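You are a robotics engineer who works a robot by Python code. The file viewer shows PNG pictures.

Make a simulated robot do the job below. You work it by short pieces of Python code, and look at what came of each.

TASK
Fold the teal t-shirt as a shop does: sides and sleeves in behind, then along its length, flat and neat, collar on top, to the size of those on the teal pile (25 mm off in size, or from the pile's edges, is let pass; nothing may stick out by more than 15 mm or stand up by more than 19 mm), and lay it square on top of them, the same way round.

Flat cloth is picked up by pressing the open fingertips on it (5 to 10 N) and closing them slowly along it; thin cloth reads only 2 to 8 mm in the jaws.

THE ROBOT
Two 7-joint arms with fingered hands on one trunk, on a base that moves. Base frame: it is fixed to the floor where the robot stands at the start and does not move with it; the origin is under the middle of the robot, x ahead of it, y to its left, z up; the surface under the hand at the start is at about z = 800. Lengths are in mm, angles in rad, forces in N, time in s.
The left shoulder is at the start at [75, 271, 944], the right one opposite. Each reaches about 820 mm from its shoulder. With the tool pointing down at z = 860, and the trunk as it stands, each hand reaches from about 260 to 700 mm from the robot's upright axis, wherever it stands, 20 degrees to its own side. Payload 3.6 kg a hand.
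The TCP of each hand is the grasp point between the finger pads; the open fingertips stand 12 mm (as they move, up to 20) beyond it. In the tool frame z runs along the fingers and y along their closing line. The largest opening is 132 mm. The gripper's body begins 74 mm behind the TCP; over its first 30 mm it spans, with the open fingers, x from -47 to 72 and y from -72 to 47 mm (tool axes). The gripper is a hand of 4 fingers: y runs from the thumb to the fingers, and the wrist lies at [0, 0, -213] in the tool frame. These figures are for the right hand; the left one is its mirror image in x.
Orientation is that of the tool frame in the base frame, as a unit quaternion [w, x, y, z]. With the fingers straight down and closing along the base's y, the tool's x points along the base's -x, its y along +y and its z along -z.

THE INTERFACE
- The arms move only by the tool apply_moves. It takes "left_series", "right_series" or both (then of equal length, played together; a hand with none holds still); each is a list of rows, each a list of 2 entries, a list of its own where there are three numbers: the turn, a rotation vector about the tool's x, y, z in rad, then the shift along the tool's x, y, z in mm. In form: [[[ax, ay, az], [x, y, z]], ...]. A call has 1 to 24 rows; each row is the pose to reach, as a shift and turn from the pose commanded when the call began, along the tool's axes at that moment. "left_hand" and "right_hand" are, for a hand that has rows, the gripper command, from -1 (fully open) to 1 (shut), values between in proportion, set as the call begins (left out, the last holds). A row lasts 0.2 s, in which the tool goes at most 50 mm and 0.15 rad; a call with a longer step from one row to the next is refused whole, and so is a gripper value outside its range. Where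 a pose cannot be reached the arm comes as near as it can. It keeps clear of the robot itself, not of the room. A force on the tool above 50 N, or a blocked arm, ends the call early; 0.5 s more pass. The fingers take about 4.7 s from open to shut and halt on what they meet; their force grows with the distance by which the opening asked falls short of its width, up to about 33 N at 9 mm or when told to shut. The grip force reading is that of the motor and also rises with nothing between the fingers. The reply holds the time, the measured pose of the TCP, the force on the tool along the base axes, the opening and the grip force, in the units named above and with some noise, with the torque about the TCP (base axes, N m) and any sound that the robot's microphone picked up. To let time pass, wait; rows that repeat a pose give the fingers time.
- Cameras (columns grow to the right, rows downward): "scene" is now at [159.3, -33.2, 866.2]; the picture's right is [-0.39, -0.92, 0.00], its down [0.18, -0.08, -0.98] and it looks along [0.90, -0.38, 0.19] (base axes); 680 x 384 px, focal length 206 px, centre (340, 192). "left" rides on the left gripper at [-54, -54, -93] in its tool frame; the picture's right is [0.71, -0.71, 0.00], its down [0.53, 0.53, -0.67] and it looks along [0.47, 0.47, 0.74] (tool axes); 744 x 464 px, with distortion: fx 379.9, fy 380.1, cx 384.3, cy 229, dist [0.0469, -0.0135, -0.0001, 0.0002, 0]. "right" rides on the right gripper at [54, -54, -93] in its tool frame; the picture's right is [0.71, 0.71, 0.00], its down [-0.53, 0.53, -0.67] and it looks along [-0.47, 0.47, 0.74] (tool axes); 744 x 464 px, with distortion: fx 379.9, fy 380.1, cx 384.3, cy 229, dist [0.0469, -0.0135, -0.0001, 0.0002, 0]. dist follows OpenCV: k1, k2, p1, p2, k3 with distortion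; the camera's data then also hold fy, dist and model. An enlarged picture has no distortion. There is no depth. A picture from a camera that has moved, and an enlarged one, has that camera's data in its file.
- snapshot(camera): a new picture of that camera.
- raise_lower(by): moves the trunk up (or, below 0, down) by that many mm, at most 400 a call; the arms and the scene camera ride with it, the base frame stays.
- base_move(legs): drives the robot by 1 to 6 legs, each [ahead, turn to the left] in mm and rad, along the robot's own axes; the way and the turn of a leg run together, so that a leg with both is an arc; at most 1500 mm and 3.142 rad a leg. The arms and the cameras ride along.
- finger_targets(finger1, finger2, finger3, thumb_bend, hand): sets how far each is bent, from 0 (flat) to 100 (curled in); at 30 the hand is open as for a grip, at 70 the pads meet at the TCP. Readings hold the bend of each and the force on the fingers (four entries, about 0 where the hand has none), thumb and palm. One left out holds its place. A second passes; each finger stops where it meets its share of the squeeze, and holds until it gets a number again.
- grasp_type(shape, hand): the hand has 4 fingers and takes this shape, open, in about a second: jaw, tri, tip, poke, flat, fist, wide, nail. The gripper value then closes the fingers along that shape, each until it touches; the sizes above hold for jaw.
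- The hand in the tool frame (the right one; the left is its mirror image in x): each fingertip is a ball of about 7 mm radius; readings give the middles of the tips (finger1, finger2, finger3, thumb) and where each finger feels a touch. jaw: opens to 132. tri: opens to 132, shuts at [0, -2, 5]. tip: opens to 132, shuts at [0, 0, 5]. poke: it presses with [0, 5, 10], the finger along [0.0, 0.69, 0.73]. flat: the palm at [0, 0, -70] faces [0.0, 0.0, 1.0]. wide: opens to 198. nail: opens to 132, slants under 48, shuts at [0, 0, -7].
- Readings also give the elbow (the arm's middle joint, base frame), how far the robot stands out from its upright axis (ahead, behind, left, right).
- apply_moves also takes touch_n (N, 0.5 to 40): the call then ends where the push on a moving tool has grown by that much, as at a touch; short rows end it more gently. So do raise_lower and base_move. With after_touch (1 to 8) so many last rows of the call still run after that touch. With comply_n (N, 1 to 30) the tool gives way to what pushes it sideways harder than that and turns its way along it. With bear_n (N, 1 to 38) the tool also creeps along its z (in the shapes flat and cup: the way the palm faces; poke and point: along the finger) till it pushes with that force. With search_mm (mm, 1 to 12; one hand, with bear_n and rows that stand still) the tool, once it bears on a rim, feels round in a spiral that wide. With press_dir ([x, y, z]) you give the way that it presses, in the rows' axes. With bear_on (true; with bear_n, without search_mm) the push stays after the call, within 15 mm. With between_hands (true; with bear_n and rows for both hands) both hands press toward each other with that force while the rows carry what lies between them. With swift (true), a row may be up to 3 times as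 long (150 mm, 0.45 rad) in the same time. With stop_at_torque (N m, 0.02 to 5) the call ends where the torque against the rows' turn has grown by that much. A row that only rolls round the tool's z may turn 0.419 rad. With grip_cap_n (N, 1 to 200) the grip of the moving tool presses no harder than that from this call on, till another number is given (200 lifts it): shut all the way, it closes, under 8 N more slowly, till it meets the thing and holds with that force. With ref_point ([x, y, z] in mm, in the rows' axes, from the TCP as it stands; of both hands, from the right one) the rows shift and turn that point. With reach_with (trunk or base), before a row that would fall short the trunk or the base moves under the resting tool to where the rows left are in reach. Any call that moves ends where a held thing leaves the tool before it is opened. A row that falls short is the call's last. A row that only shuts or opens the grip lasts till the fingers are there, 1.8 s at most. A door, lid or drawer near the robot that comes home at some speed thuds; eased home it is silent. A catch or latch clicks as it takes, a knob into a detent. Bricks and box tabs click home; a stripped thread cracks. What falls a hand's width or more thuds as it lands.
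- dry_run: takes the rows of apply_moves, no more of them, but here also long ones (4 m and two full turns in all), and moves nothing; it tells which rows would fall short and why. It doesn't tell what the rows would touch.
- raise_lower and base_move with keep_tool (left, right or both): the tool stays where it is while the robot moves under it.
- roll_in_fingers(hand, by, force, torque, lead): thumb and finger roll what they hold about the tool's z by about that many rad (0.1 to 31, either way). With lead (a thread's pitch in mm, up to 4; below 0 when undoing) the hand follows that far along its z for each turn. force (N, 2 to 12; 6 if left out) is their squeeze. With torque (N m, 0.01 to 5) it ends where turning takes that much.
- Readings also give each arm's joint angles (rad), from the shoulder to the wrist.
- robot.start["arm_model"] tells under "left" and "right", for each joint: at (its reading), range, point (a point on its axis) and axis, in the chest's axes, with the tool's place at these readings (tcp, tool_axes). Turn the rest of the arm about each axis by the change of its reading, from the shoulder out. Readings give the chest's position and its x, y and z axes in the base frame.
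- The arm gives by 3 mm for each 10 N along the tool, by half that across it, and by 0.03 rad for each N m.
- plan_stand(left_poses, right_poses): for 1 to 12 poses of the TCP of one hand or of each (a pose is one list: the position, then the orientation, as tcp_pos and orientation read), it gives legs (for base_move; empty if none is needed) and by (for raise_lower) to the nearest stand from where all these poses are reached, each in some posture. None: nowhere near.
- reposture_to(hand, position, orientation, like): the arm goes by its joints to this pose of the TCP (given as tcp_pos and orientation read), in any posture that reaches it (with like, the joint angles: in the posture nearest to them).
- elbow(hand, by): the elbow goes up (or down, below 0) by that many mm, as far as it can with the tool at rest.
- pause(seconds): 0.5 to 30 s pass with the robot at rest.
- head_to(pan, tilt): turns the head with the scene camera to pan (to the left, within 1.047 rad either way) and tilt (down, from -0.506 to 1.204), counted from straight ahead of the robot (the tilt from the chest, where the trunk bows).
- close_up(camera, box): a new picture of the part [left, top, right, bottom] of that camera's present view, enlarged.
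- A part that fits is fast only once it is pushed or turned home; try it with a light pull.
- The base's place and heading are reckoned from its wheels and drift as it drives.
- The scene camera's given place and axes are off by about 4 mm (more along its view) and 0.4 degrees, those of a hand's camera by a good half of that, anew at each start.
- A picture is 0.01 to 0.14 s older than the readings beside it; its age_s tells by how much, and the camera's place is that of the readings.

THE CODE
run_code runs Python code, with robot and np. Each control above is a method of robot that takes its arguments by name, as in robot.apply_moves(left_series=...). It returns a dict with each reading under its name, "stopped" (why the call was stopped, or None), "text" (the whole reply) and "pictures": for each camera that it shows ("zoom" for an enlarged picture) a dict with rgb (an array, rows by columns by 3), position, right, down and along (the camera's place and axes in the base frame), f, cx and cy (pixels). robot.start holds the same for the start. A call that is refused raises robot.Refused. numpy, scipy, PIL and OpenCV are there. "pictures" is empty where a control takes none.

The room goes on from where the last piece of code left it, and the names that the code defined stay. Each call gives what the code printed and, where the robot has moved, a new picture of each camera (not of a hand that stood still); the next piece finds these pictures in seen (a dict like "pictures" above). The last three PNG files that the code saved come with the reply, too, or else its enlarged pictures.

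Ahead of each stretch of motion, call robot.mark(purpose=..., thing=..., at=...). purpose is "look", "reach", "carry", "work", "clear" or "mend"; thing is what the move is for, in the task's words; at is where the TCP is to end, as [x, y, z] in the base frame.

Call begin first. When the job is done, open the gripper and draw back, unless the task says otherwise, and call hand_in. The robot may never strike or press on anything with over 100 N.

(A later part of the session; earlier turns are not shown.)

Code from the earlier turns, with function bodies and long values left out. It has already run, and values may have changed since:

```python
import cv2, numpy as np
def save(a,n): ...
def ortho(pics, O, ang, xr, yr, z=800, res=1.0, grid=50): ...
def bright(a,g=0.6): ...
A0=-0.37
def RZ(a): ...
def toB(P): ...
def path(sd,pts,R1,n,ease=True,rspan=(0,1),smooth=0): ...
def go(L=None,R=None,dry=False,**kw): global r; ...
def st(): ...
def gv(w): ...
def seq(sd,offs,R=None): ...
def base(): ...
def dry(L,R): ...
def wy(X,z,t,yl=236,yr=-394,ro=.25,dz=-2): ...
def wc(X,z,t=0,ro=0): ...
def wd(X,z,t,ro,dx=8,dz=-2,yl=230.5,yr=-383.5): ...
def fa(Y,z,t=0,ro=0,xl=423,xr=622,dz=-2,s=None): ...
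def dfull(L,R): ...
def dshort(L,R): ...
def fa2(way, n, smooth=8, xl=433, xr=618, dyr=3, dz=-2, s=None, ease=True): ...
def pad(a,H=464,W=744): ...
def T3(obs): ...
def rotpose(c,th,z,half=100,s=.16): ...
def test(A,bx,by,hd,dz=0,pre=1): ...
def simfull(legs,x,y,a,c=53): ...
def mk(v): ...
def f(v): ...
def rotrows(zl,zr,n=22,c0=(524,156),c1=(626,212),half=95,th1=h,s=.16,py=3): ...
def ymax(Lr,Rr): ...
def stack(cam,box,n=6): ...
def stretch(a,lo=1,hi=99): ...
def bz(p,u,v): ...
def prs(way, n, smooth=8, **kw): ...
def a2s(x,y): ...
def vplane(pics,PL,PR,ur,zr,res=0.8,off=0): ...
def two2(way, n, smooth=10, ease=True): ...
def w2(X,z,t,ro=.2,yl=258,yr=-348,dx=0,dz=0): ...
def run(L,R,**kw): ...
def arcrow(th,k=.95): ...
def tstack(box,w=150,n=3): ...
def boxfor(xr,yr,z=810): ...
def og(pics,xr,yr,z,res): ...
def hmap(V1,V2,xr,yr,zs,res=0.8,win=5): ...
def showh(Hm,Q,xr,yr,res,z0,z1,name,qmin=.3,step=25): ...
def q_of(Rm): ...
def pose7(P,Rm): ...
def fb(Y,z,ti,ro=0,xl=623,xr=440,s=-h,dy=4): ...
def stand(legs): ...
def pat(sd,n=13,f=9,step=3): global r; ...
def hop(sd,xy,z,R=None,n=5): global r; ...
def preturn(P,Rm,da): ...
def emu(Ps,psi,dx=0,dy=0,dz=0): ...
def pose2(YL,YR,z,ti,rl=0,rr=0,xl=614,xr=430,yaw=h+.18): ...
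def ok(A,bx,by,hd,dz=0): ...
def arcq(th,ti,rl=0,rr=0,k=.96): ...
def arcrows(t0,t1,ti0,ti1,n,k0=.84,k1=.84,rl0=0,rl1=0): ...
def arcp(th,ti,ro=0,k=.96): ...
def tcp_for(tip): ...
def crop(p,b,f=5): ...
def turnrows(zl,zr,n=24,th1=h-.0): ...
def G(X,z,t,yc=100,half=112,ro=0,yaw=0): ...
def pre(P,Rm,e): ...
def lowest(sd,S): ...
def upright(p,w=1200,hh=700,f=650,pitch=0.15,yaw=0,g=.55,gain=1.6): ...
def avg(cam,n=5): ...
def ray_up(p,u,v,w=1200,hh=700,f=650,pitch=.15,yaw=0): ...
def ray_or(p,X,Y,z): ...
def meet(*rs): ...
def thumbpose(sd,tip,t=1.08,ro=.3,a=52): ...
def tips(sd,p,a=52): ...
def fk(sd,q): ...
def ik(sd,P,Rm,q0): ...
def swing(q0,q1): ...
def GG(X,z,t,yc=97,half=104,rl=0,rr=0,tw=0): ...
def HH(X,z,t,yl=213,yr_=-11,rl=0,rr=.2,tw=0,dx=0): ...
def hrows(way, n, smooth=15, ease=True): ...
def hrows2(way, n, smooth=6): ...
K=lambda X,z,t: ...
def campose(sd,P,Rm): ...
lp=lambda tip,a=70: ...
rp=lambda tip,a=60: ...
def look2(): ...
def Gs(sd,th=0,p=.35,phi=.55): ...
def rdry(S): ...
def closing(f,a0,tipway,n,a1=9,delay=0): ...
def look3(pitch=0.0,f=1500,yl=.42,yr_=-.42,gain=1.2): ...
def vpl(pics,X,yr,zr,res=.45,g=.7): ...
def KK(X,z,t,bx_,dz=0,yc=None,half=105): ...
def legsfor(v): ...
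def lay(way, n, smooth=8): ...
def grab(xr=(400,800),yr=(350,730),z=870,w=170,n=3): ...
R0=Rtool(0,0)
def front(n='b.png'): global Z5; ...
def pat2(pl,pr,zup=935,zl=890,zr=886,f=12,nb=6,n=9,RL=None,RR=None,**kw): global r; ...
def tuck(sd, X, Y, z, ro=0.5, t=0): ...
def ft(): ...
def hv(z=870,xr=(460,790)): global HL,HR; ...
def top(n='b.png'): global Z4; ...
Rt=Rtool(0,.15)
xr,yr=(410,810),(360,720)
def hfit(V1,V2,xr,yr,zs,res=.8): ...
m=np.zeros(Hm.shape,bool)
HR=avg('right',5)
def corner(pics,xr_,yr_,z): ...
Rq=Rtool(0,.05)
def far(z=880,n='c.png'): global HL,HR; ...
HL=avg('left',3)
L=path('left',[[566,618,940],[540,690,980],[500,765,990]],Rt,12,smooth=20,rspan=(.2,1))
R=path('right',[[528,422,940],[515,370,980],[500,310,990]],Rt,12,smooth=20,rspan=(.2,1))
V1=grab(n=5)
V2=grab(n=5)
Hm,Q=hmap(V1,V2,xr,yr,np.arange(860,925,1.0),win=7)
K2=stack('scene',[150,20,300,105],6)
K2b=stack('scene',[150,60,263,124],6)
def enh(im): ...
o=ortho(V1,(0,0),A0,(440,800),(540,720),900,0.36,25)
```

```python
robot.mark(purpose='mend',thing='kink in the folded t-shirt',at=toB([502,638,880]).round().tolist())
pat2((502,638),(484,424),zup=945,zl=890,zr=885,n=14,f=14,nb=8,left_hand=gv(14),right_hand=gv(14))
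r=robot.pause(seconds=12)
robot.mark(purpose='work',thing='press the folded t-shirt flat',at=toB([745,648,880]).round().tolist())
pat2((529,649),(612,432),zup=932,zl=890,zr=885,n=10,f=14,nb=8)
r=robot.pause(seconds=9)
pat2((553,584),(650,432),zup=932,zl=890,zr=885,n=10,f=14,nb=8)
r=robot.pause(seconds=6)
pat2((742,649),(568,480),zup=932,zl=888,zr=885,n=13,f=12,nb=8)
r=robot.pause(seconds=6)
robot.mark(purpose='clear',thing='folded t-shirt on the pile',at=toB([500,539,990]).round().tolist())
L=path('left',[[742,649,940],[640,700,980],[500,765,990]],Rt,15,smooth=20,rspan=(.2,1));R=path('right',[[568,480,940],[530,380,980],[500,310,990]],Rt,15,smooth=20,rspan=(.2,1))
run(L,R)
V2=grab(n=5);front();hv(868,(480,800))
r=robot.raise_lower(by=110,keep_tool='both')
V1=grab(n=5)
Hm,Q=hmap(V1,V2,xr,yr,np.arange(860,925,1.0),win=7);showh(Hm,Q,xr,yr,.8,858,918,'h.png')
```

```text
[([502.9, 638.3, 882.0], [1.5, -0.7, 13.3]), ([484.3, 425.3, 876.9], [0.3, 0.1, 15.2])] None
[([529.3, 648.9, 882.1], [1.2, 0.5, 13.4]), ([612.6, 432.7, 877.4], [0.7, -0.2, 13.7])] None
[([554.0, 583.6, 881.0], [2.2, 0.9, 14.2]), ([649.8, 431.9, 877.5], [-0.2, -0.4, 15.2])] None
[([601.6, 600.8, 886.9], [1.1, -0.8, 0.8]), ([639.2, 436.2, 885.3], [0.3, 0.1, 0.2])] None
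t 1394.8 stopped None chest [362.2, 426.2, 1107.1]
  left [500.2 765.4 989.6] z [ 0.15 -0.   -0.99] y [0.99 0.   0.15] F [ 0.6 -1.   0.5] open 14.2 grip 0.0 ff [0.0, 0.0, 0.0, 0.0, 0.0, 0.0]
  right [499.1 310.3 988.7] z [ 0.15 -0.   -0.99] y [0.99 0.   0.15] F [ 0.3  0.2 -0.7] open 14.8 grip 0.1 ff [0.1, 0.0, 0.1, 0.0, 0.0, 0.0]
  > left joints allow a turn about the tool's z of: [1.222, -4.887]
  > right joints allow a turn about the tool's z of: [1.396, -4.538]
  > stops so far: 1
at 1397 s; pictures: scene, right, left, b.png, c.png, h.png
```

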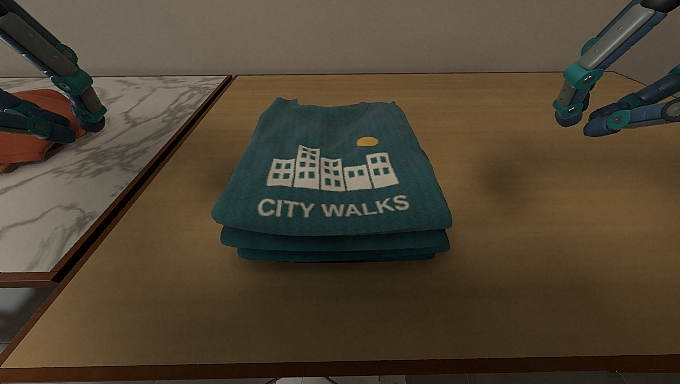

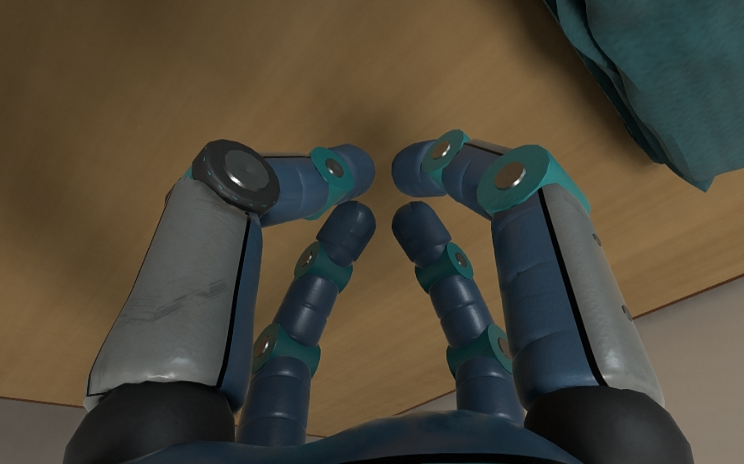

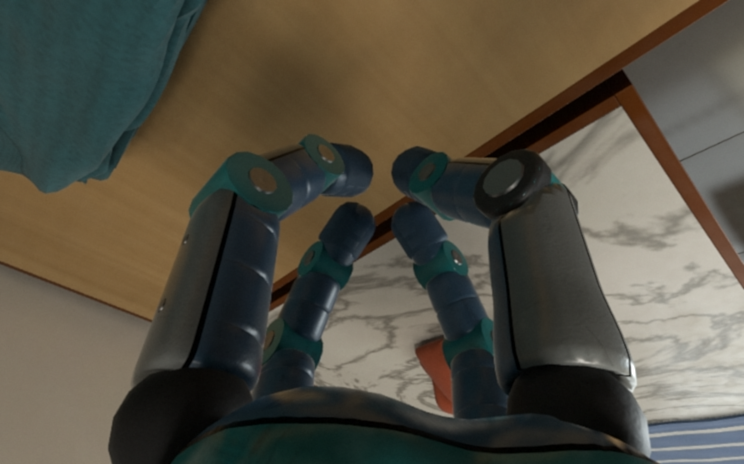

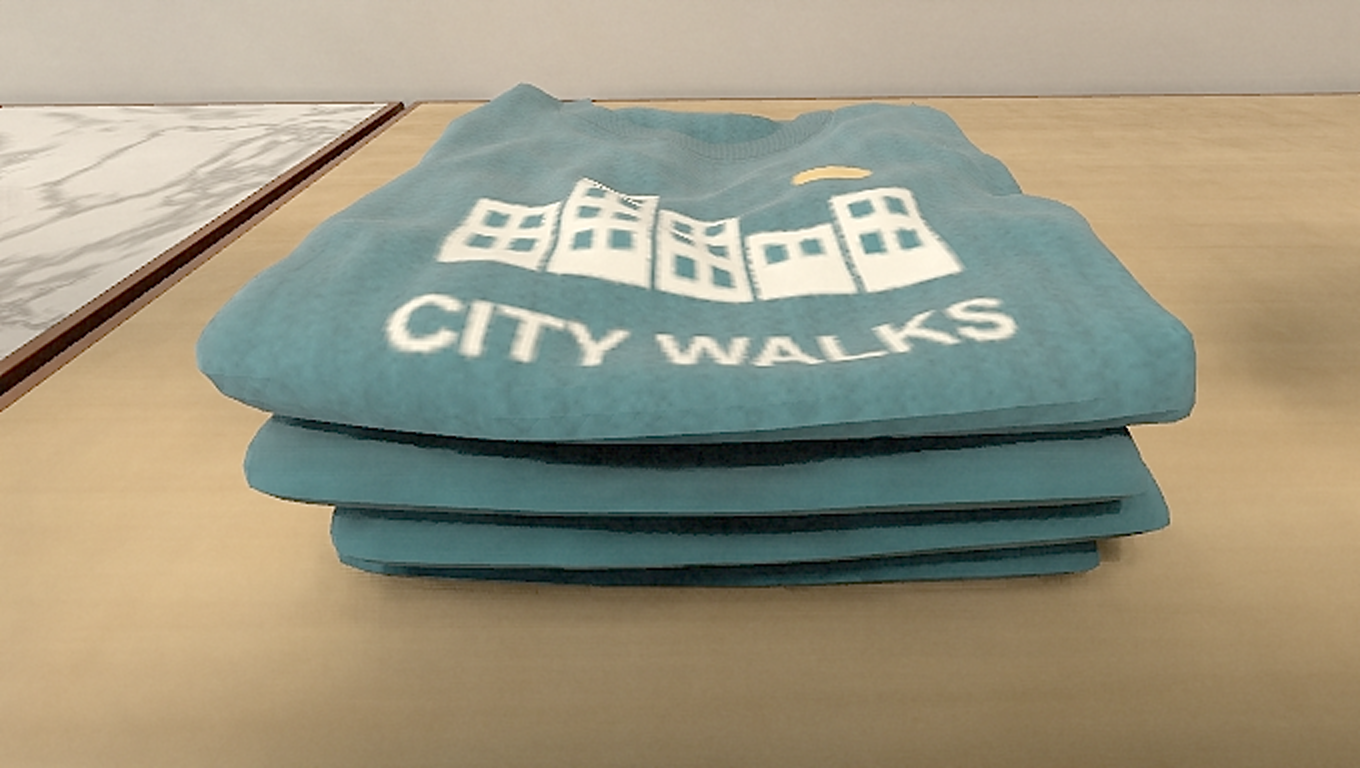

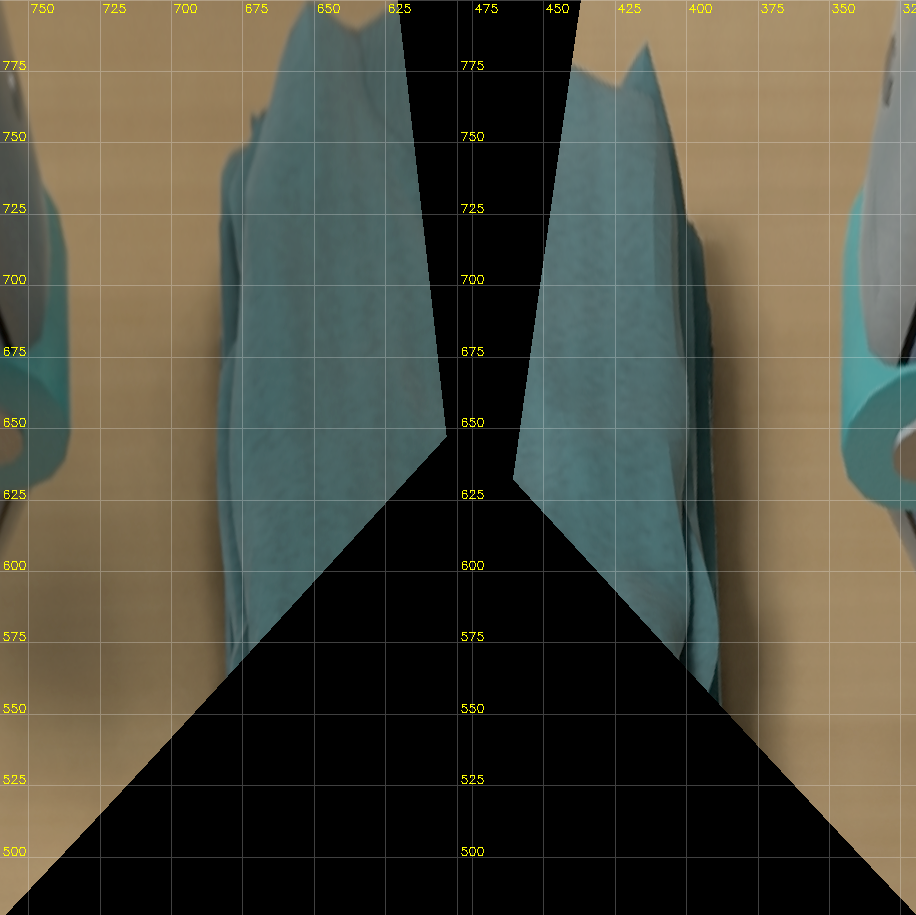

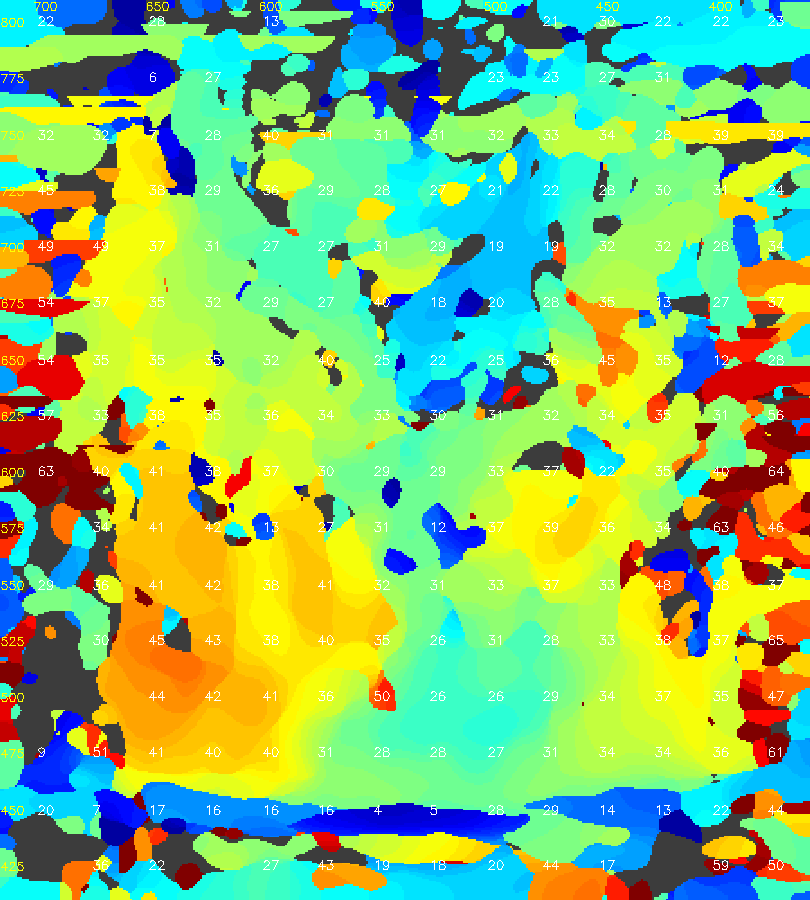

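```python
o=ortho(V1,(0,0),A0,(400,820),(360,720),878,0.42,25);save(o[0],'a.png')
raw=o[1].astype(int);mask=(raw[...,2]>raw[...,0])
xs=820-.42*np.arange(raw.shape[0]);ys=720-.42*np.arange(raw.shape[1])
for X in(470,500,550,600,650,700,740):
    j=np.where(mask[np.argmin(abs(xs-X))])[0];print(X,round(ys[j[0]]),round(ys[j[-1]]))
Hs=cv2.medianBlur((Hm-800).astype(np.uint8),25)+800.-858
print('heights over 858',np.percentile(Hs[m],[5,25,50,75,90,99]))
top('b.png')
p=avg('scene',3);save(cv2.resize(bright(p['rgb'],.6),None,fx=2,fy=2,interpolation=cv2.INTER_CUBIC),'c.png')
```

```text
470 681 391
500 688 389
550 686 388
600 683 389
650 684 393
700 685 395
740 681 398
heights over 858 [20. 29. 32. 37. 41. 44.]
at 1397 s; pictures: a.png, b.png, c.png
```

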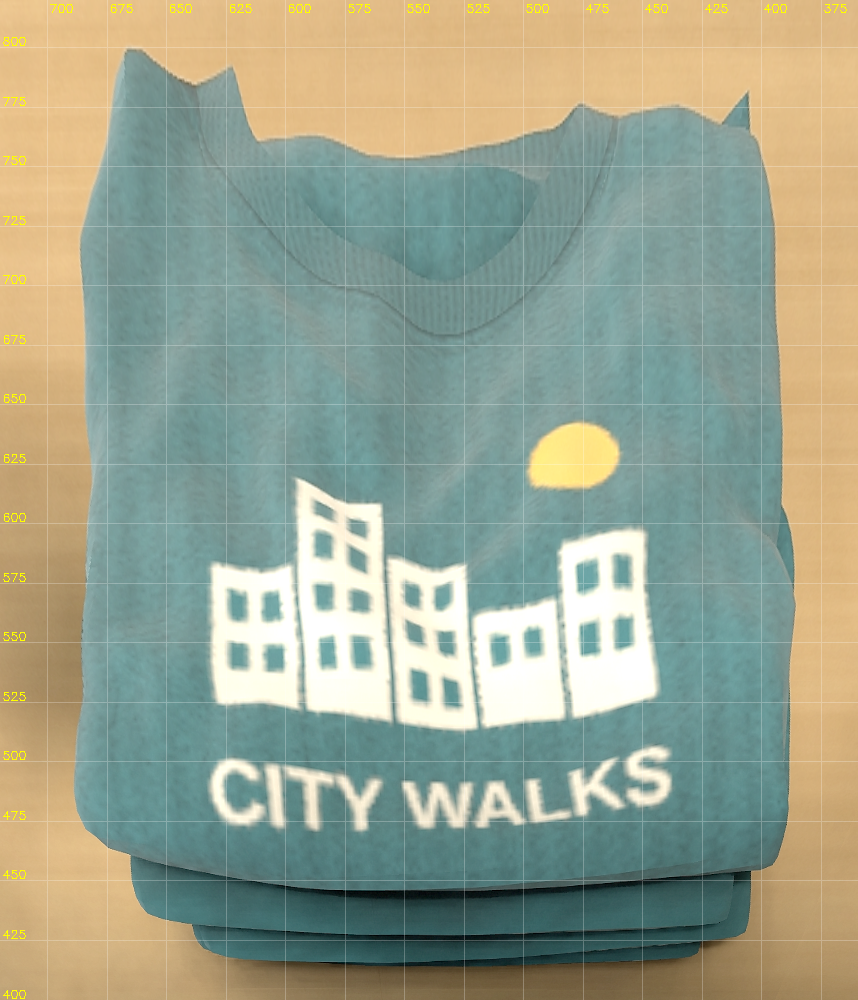

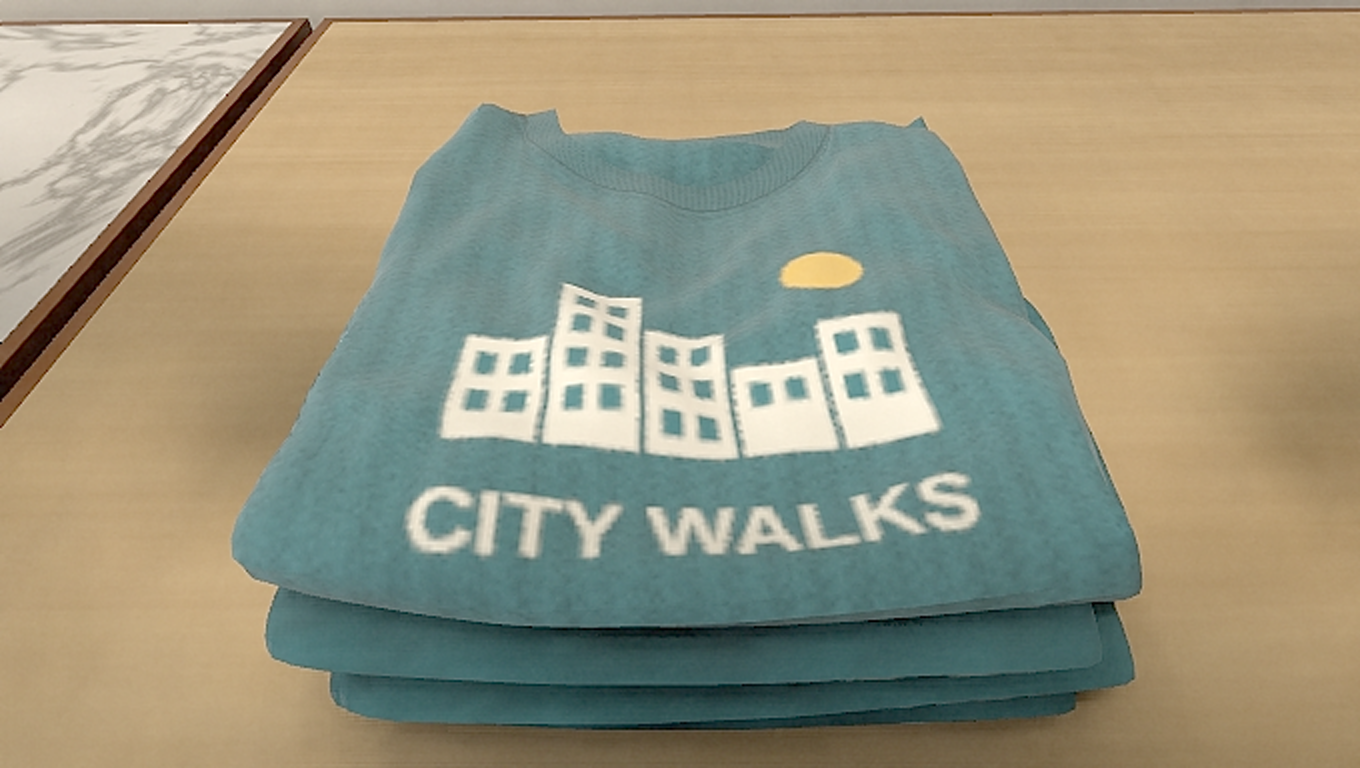

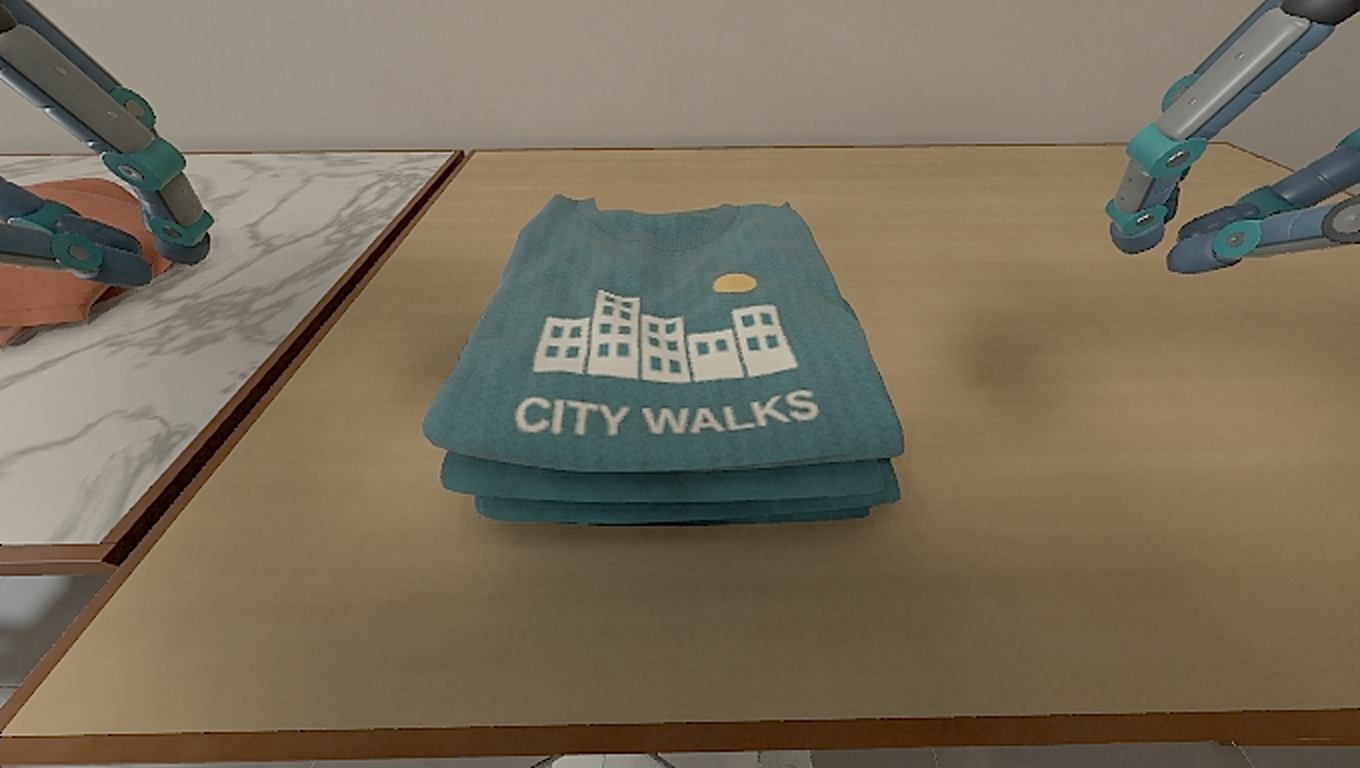

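```python
robot.mark(purpose='work',thing='draw the right shoulder over the hem',at=toB([748,432,880]).round().tolist())
L=path('left',[[680,690,970],[743,648,925],[743,648,886]],R0,14,smooth=15,rspan=(0,.7));R=path('right',[[660,390,970],[720,436,925],[720,436,881]],R0,14,smooth=15,rspan=(0,.7))
run(L,R)
n=18;u=np.clip((np.arange(1,n+1)-3)/13,0,1)
go(seq('left',[[3*k,2*k,0] for k in u]),seq('right',[[29*k,-4*k,0] for k in u]),bear_n=4)
r=robot.pause(seconds=4)
robot.mark(purpose='clear',thing='folded t-shirt on the pile',at=toB([778,540,945]).round().tolist())
L=path('left',[[747,650,905],[778,654,945]],Rq,7,smooth=5);R=path('right',[[750,432,902],[778,430,945]],Rq,7,smooth=5)
run(L,R,left_hand=gv(30),right_hand=gv(30));far();top()
save(bright(np.hstack([HL['rgb'],HR['rgb']]),.55),'a.png')
```

```text
t 1400.3 stopped None chest [356.0, 429.1, 1217.7]
  left [742.6 646.6 887.5] z [-0. -0. -1.] y [ 1. -0. -0.] F [ 0.9 -0.6  0.5] open 14.2 grip 0.0 ff [0.0, 0.0, 0.0, 0.0, 0.0, 0.0]
  right [721.1 435.4 882. ] z [ 0.  0. -1.] y [1. 0. 0.] F [ 0.3 -0.1  0.8] open 15.0 grip 0.1 ff [0.0, 0.1, 0.0, 0.0, 0.0, 0.0]
  > left joints allow a turn about the tool's z of: [0.524, -5.585]
  > right joints allow a turn about the tool's z of: [2.094, -3.84]
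  > stops so far: 1
t 1404.5 stopped None chest [355.1, 429.0, 1217.6]
  left [743.9 647.6 882. ] z [-0. -0. -1.] y [ 1. -0. -0.] F [-0.3 -1.6  4.3] open 14.5 grip 0.0 ff [0.1, 0.1, 0.0, 0.0, 0.0, 0.0]
  right [748.6 431.4 879.2] z [ 0. -0. -1.] y [1. 0. 0.] F [-2.4 -0.1  3.5] open 13.4 grip 0.0 ff [0.1, 0.0, 0.0, 0.0, 0.1, 0.0]
  > left joints allow a turn about the tool's z of: [0.524, -5.585]
  > right joints allow a turn about the tool's z of: [2.269, -3.665]
  > stops so far: 1
t 1410.3 stopped None chest [356.0, 428.6, 1217.6]
  left [779.2 654.9 943.6] z [ 0.05 -0.   -1.  ] y [ 1.   -0.    0.05] F [ 0.9 -0.8  0.3] open 29.8 grip 0.1 ff [0.1, 0.1, 0.0, 0.0, 0.1, 0.0]
  right [778.4 429.6 943.4] z [ 0.05  0.01 -1.  ] y [ 1.   -0.    0.05] F [ 0.3 -0.1 -0.6] open 29.8 grip 0.1 ff [0.0, 0.0, 0.0, 0.1, 0.0, 0.1]
  > left joints allow a turn about the tool's z of: [0.524, -5.76]
  > right joints allow a turn about the tool's z of: [2.269, -3.665]
  > stops so far: 1
[ 723.  601. 1035.] [ 720.  482. 1035.]
at 1410 s; pictures: scene, right, left, c.png, b.png, a.png
```

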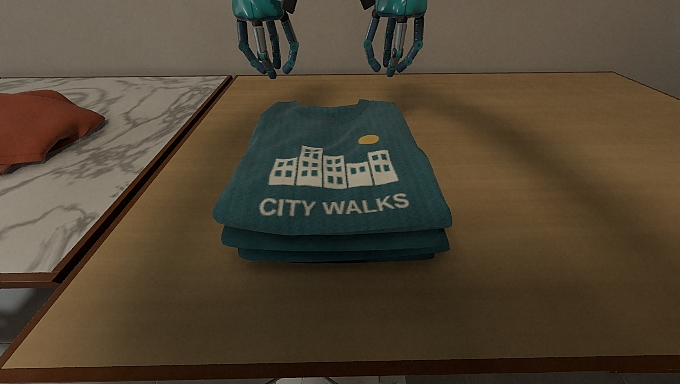

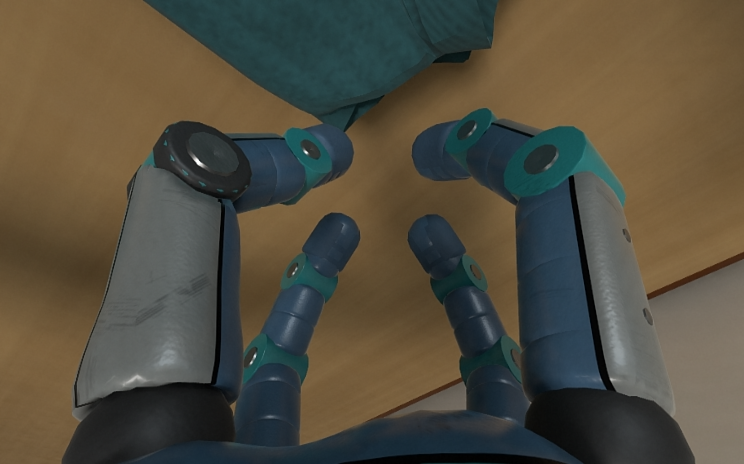

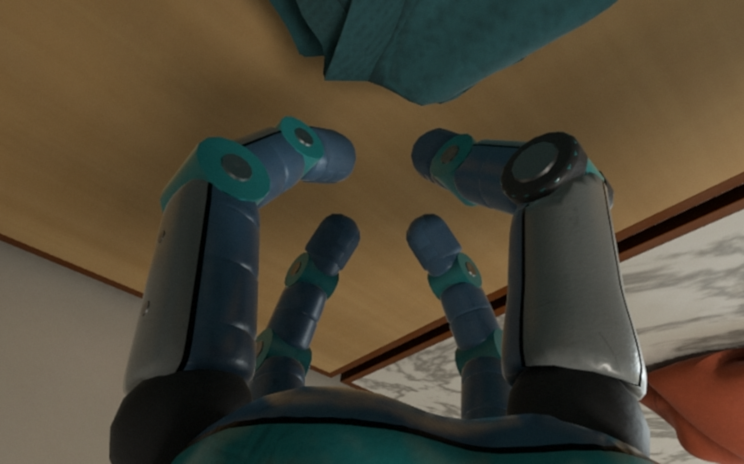

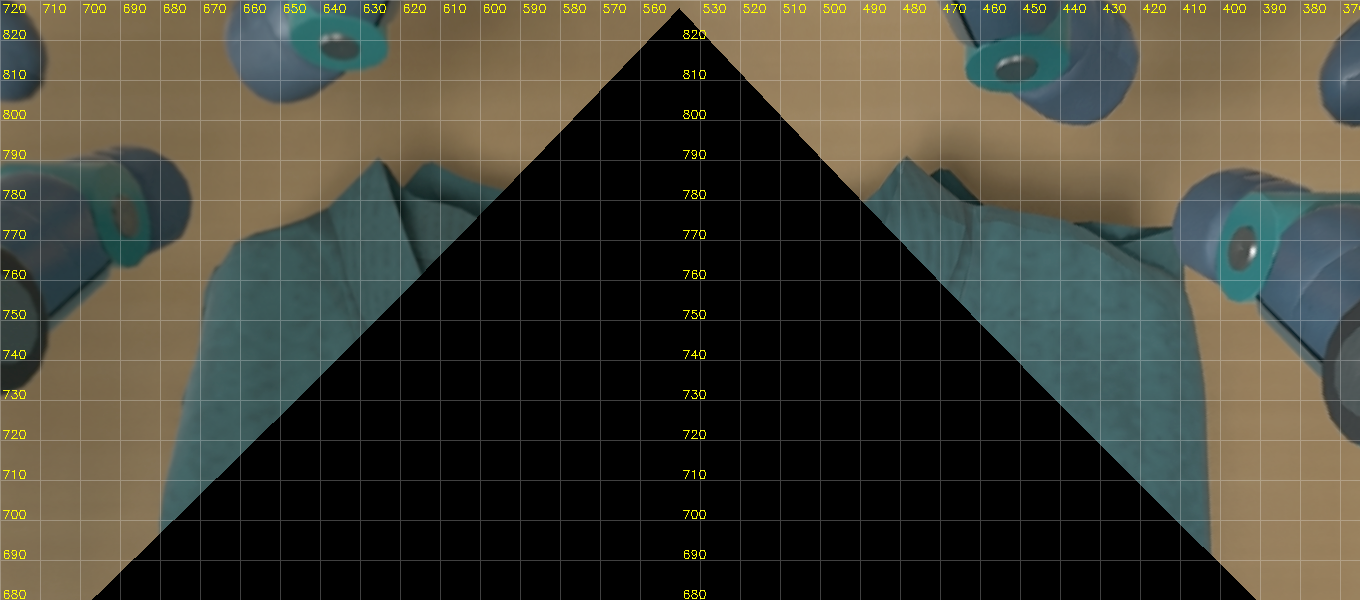

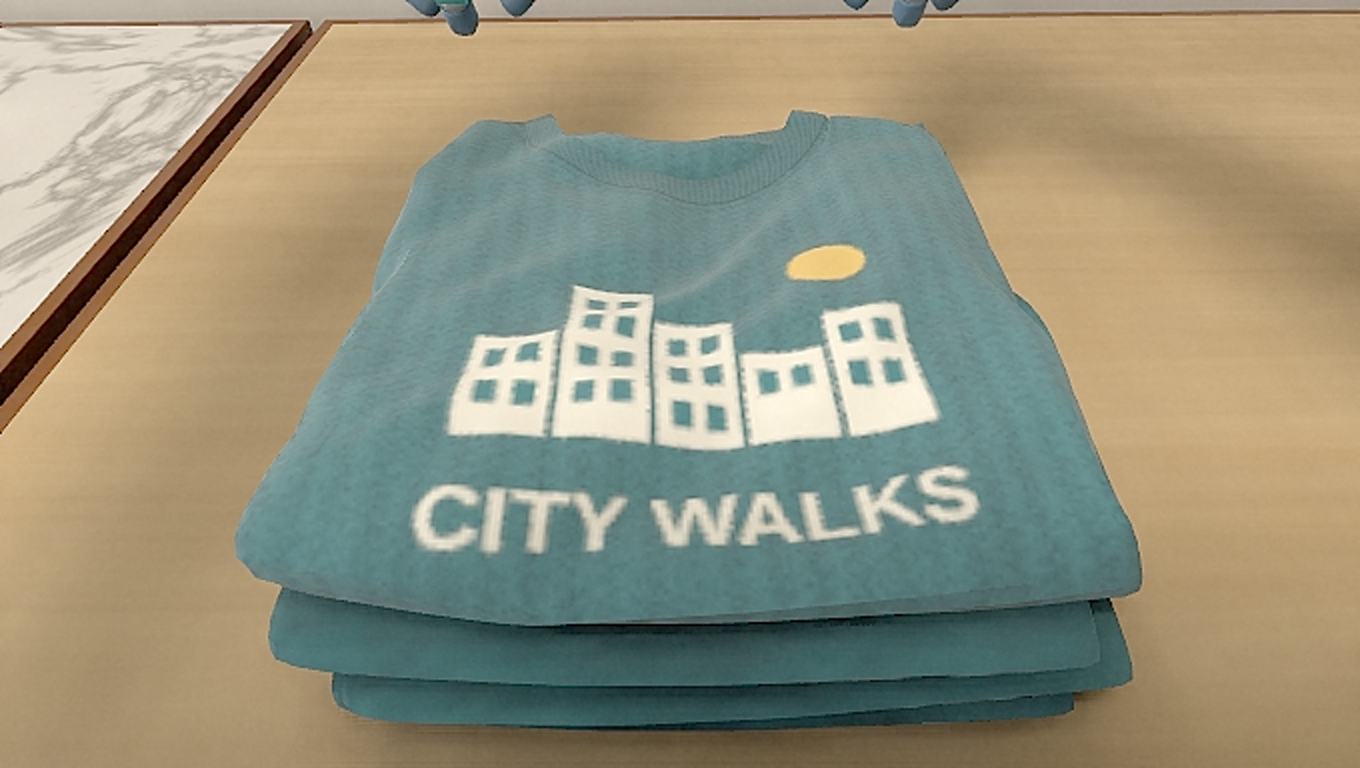

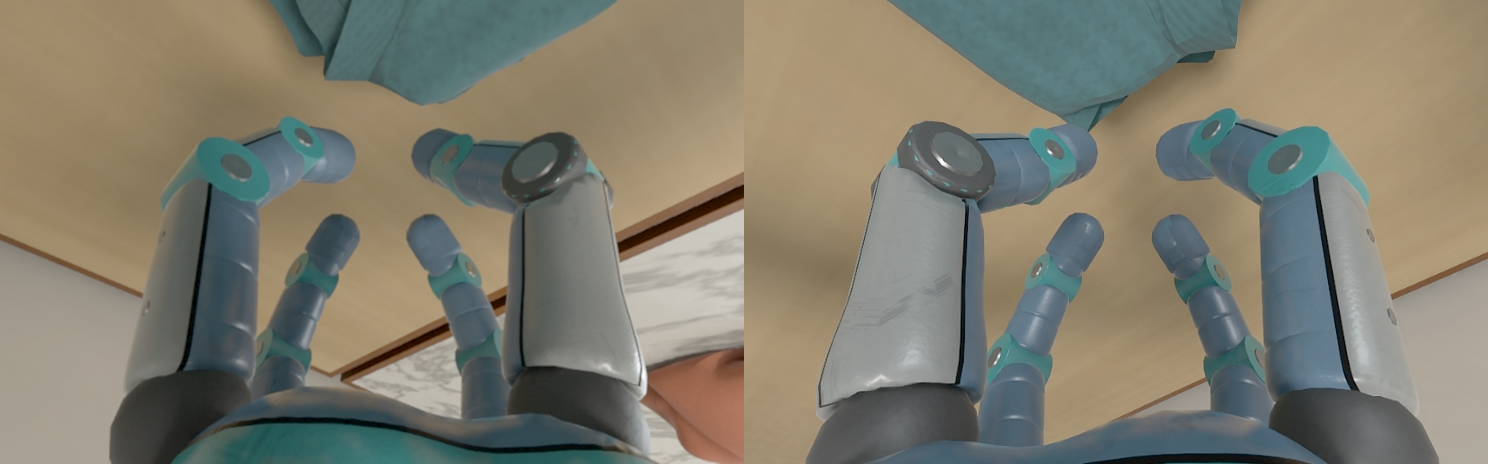

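```python
robot.mark(purpose='clear',thing='folded t-shirt on the pile',at=toB([500,539,990]).round().tolist())
L=path('left',[[700,690,980],[500,765,990]],Rt,14,smooth=25);R=path('right',[[700,385,980],[500,310,990]],Rt,14,smooth=25)
run(L,R)
V1=grab(n=6);hv(868,(480,800))
robot.mark(purpose='look',thing='height of the folded t-shirt',at=toB([500,539,990]).round().tolist())
r=robot.raise_lower(by=-110,keep_tool='both')
V2=grab(n=6);front()
Hm,Q=hmap(V1,V2,xr,yr,np.arange(860,925,1.0),win=7);showh(Hm,Q,xr,yr,.8,858,918,'h.png')
Hs=cv2.medianBlur((Hm-800).astype(np.uint8),25)+800.-858
print('heights over 858',np.percentile(Hs[m],[5,25,50,75,90,99]))
```

```text
t 1413.7 stopped None chest [355.8, 429.0, 1217.2]
  left [499.6 764.9 989.6] z [ 0.15  0.   -0.99] y [0.99 0.   0.15] F [ 1.1 -0.7  0.5] open 29.9 grip 0.0 ff [0.0, 0.1, 0.0, 0.0, 0.1, 0.0]
  right [500.4 310.1 990.7] z [ 0.14 -0.01 -0.99] y [ 0.99 -0.    0.14] F [ 0.4  0.1 -0.3] open 29.8 grip 0.1 ff [0.1, 0.0, 0.0, 0.0, 0.1, 0.0]
  > left joints allow a turn about the tool's z of: [1.571, -4.538]
  > right joints allow a turn about the tool's z of: [1.571, -4.538]
  > stops so far: 1
heights over 858 [22. 30. 33. 39. 42. 46.]
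at 1416 s; pictures: scene, right, left, c.png, b.png, h.png
```

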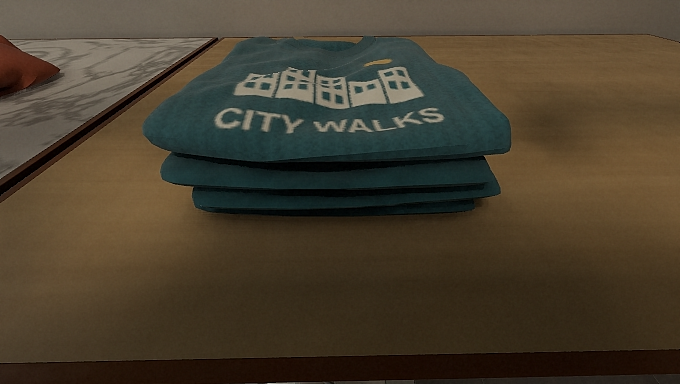

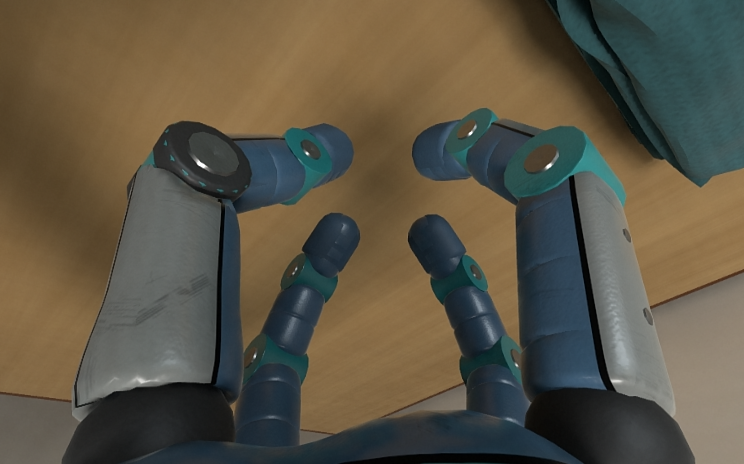

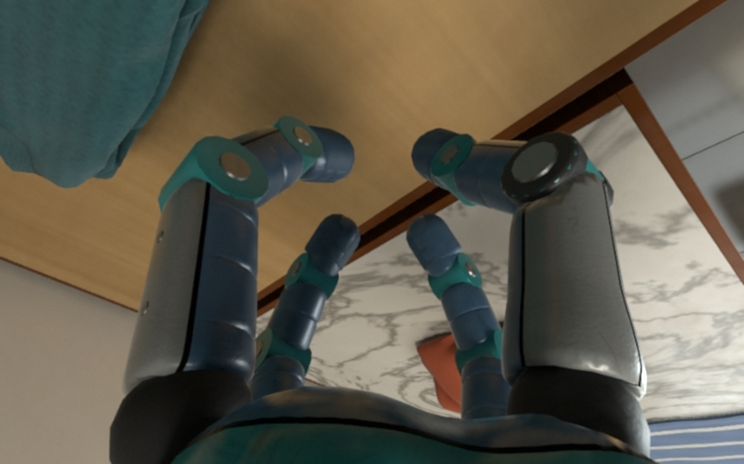

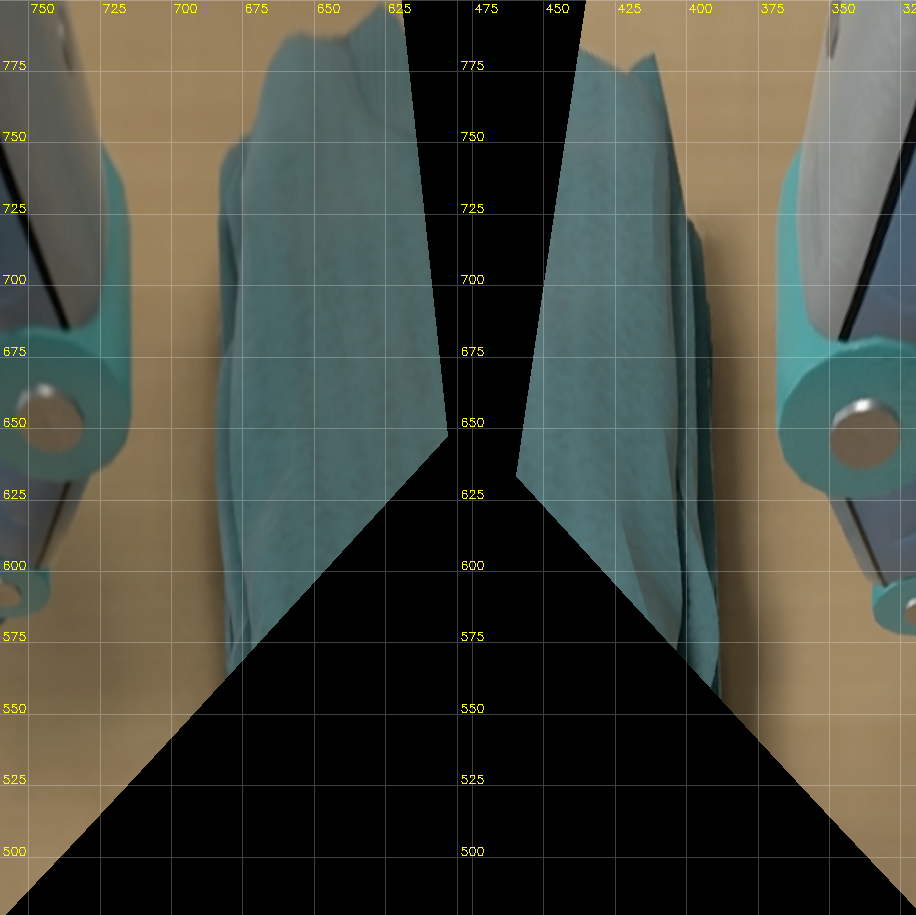

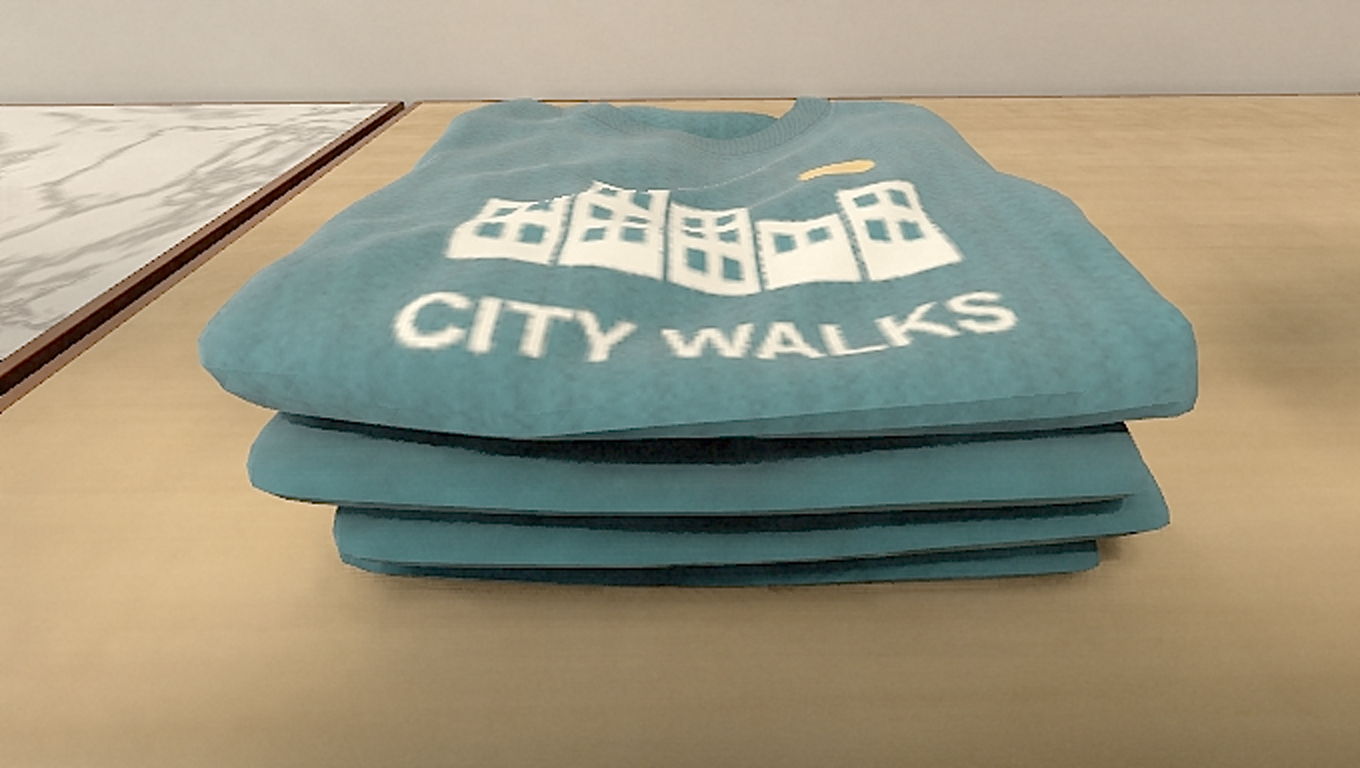

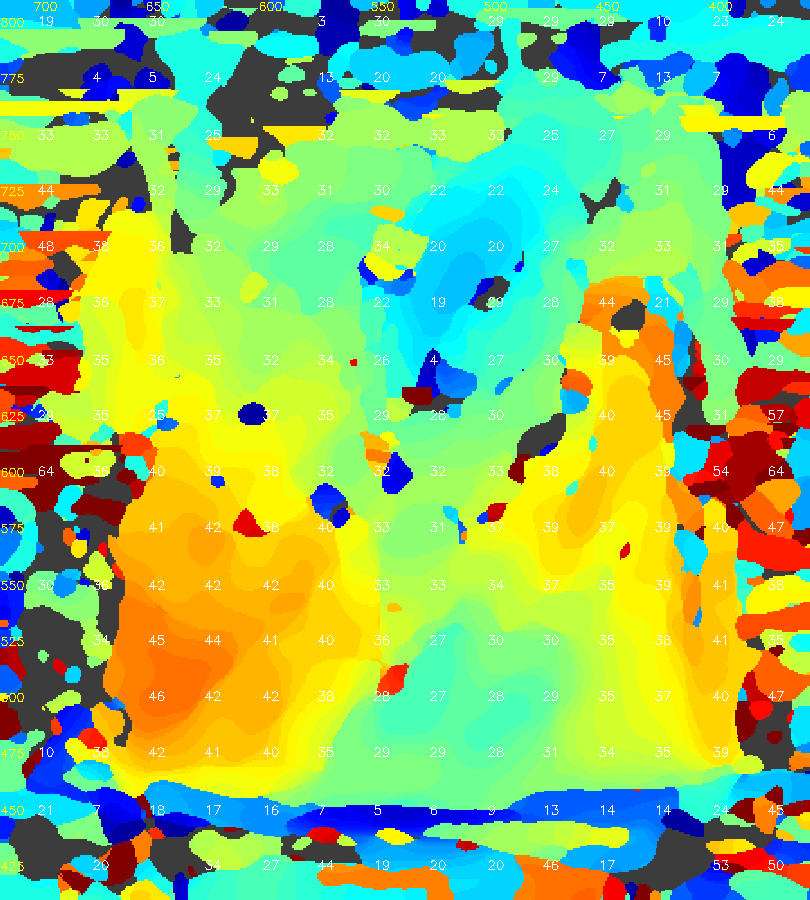

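```python
robot.mark(purpose='clear',thing='folded t-shirt on the pile',at=toB([440,539,1050]).round().tolist())
L=path('left',[[450,790,1050]],Rt,18);R=path('right',[[450,270,1050]],Rt,18)
run(L,R,left_hand=-1,right_hand=-1)
front()
```

```text
t 1420.8 stopped None chest [362.8, 426.3, 1105.1]
  left [ 450.3  790.5 1049.4] z [ 0.14 -0.   -0.99] y [0.99 0.01 0.14] F [ 1.2 -0.9  0.3] open 131.9 grip 0.1 ff [0.0, 0.0, 0.1, 0.1, 0.0, 0.0]
  right [ 450.6  269.6 1048.3] z [ 0.14 -0.   -0.99] y [0.99 0.   0.14] F [ 0.3 -0.2 -0.7] open 131.7 grip 0.1 ff [0.0, 0.0, 0.0, 0.1, 0.0, 0.1]
  > left joints allow a turn about the tool's z of: [1.396, -4.538]
  > right joints allow a turn about the tool's z of: [1.396, -4.538]
  > stops so far: 1
at 1421 s; pictures: scene, right, left, b.png
```

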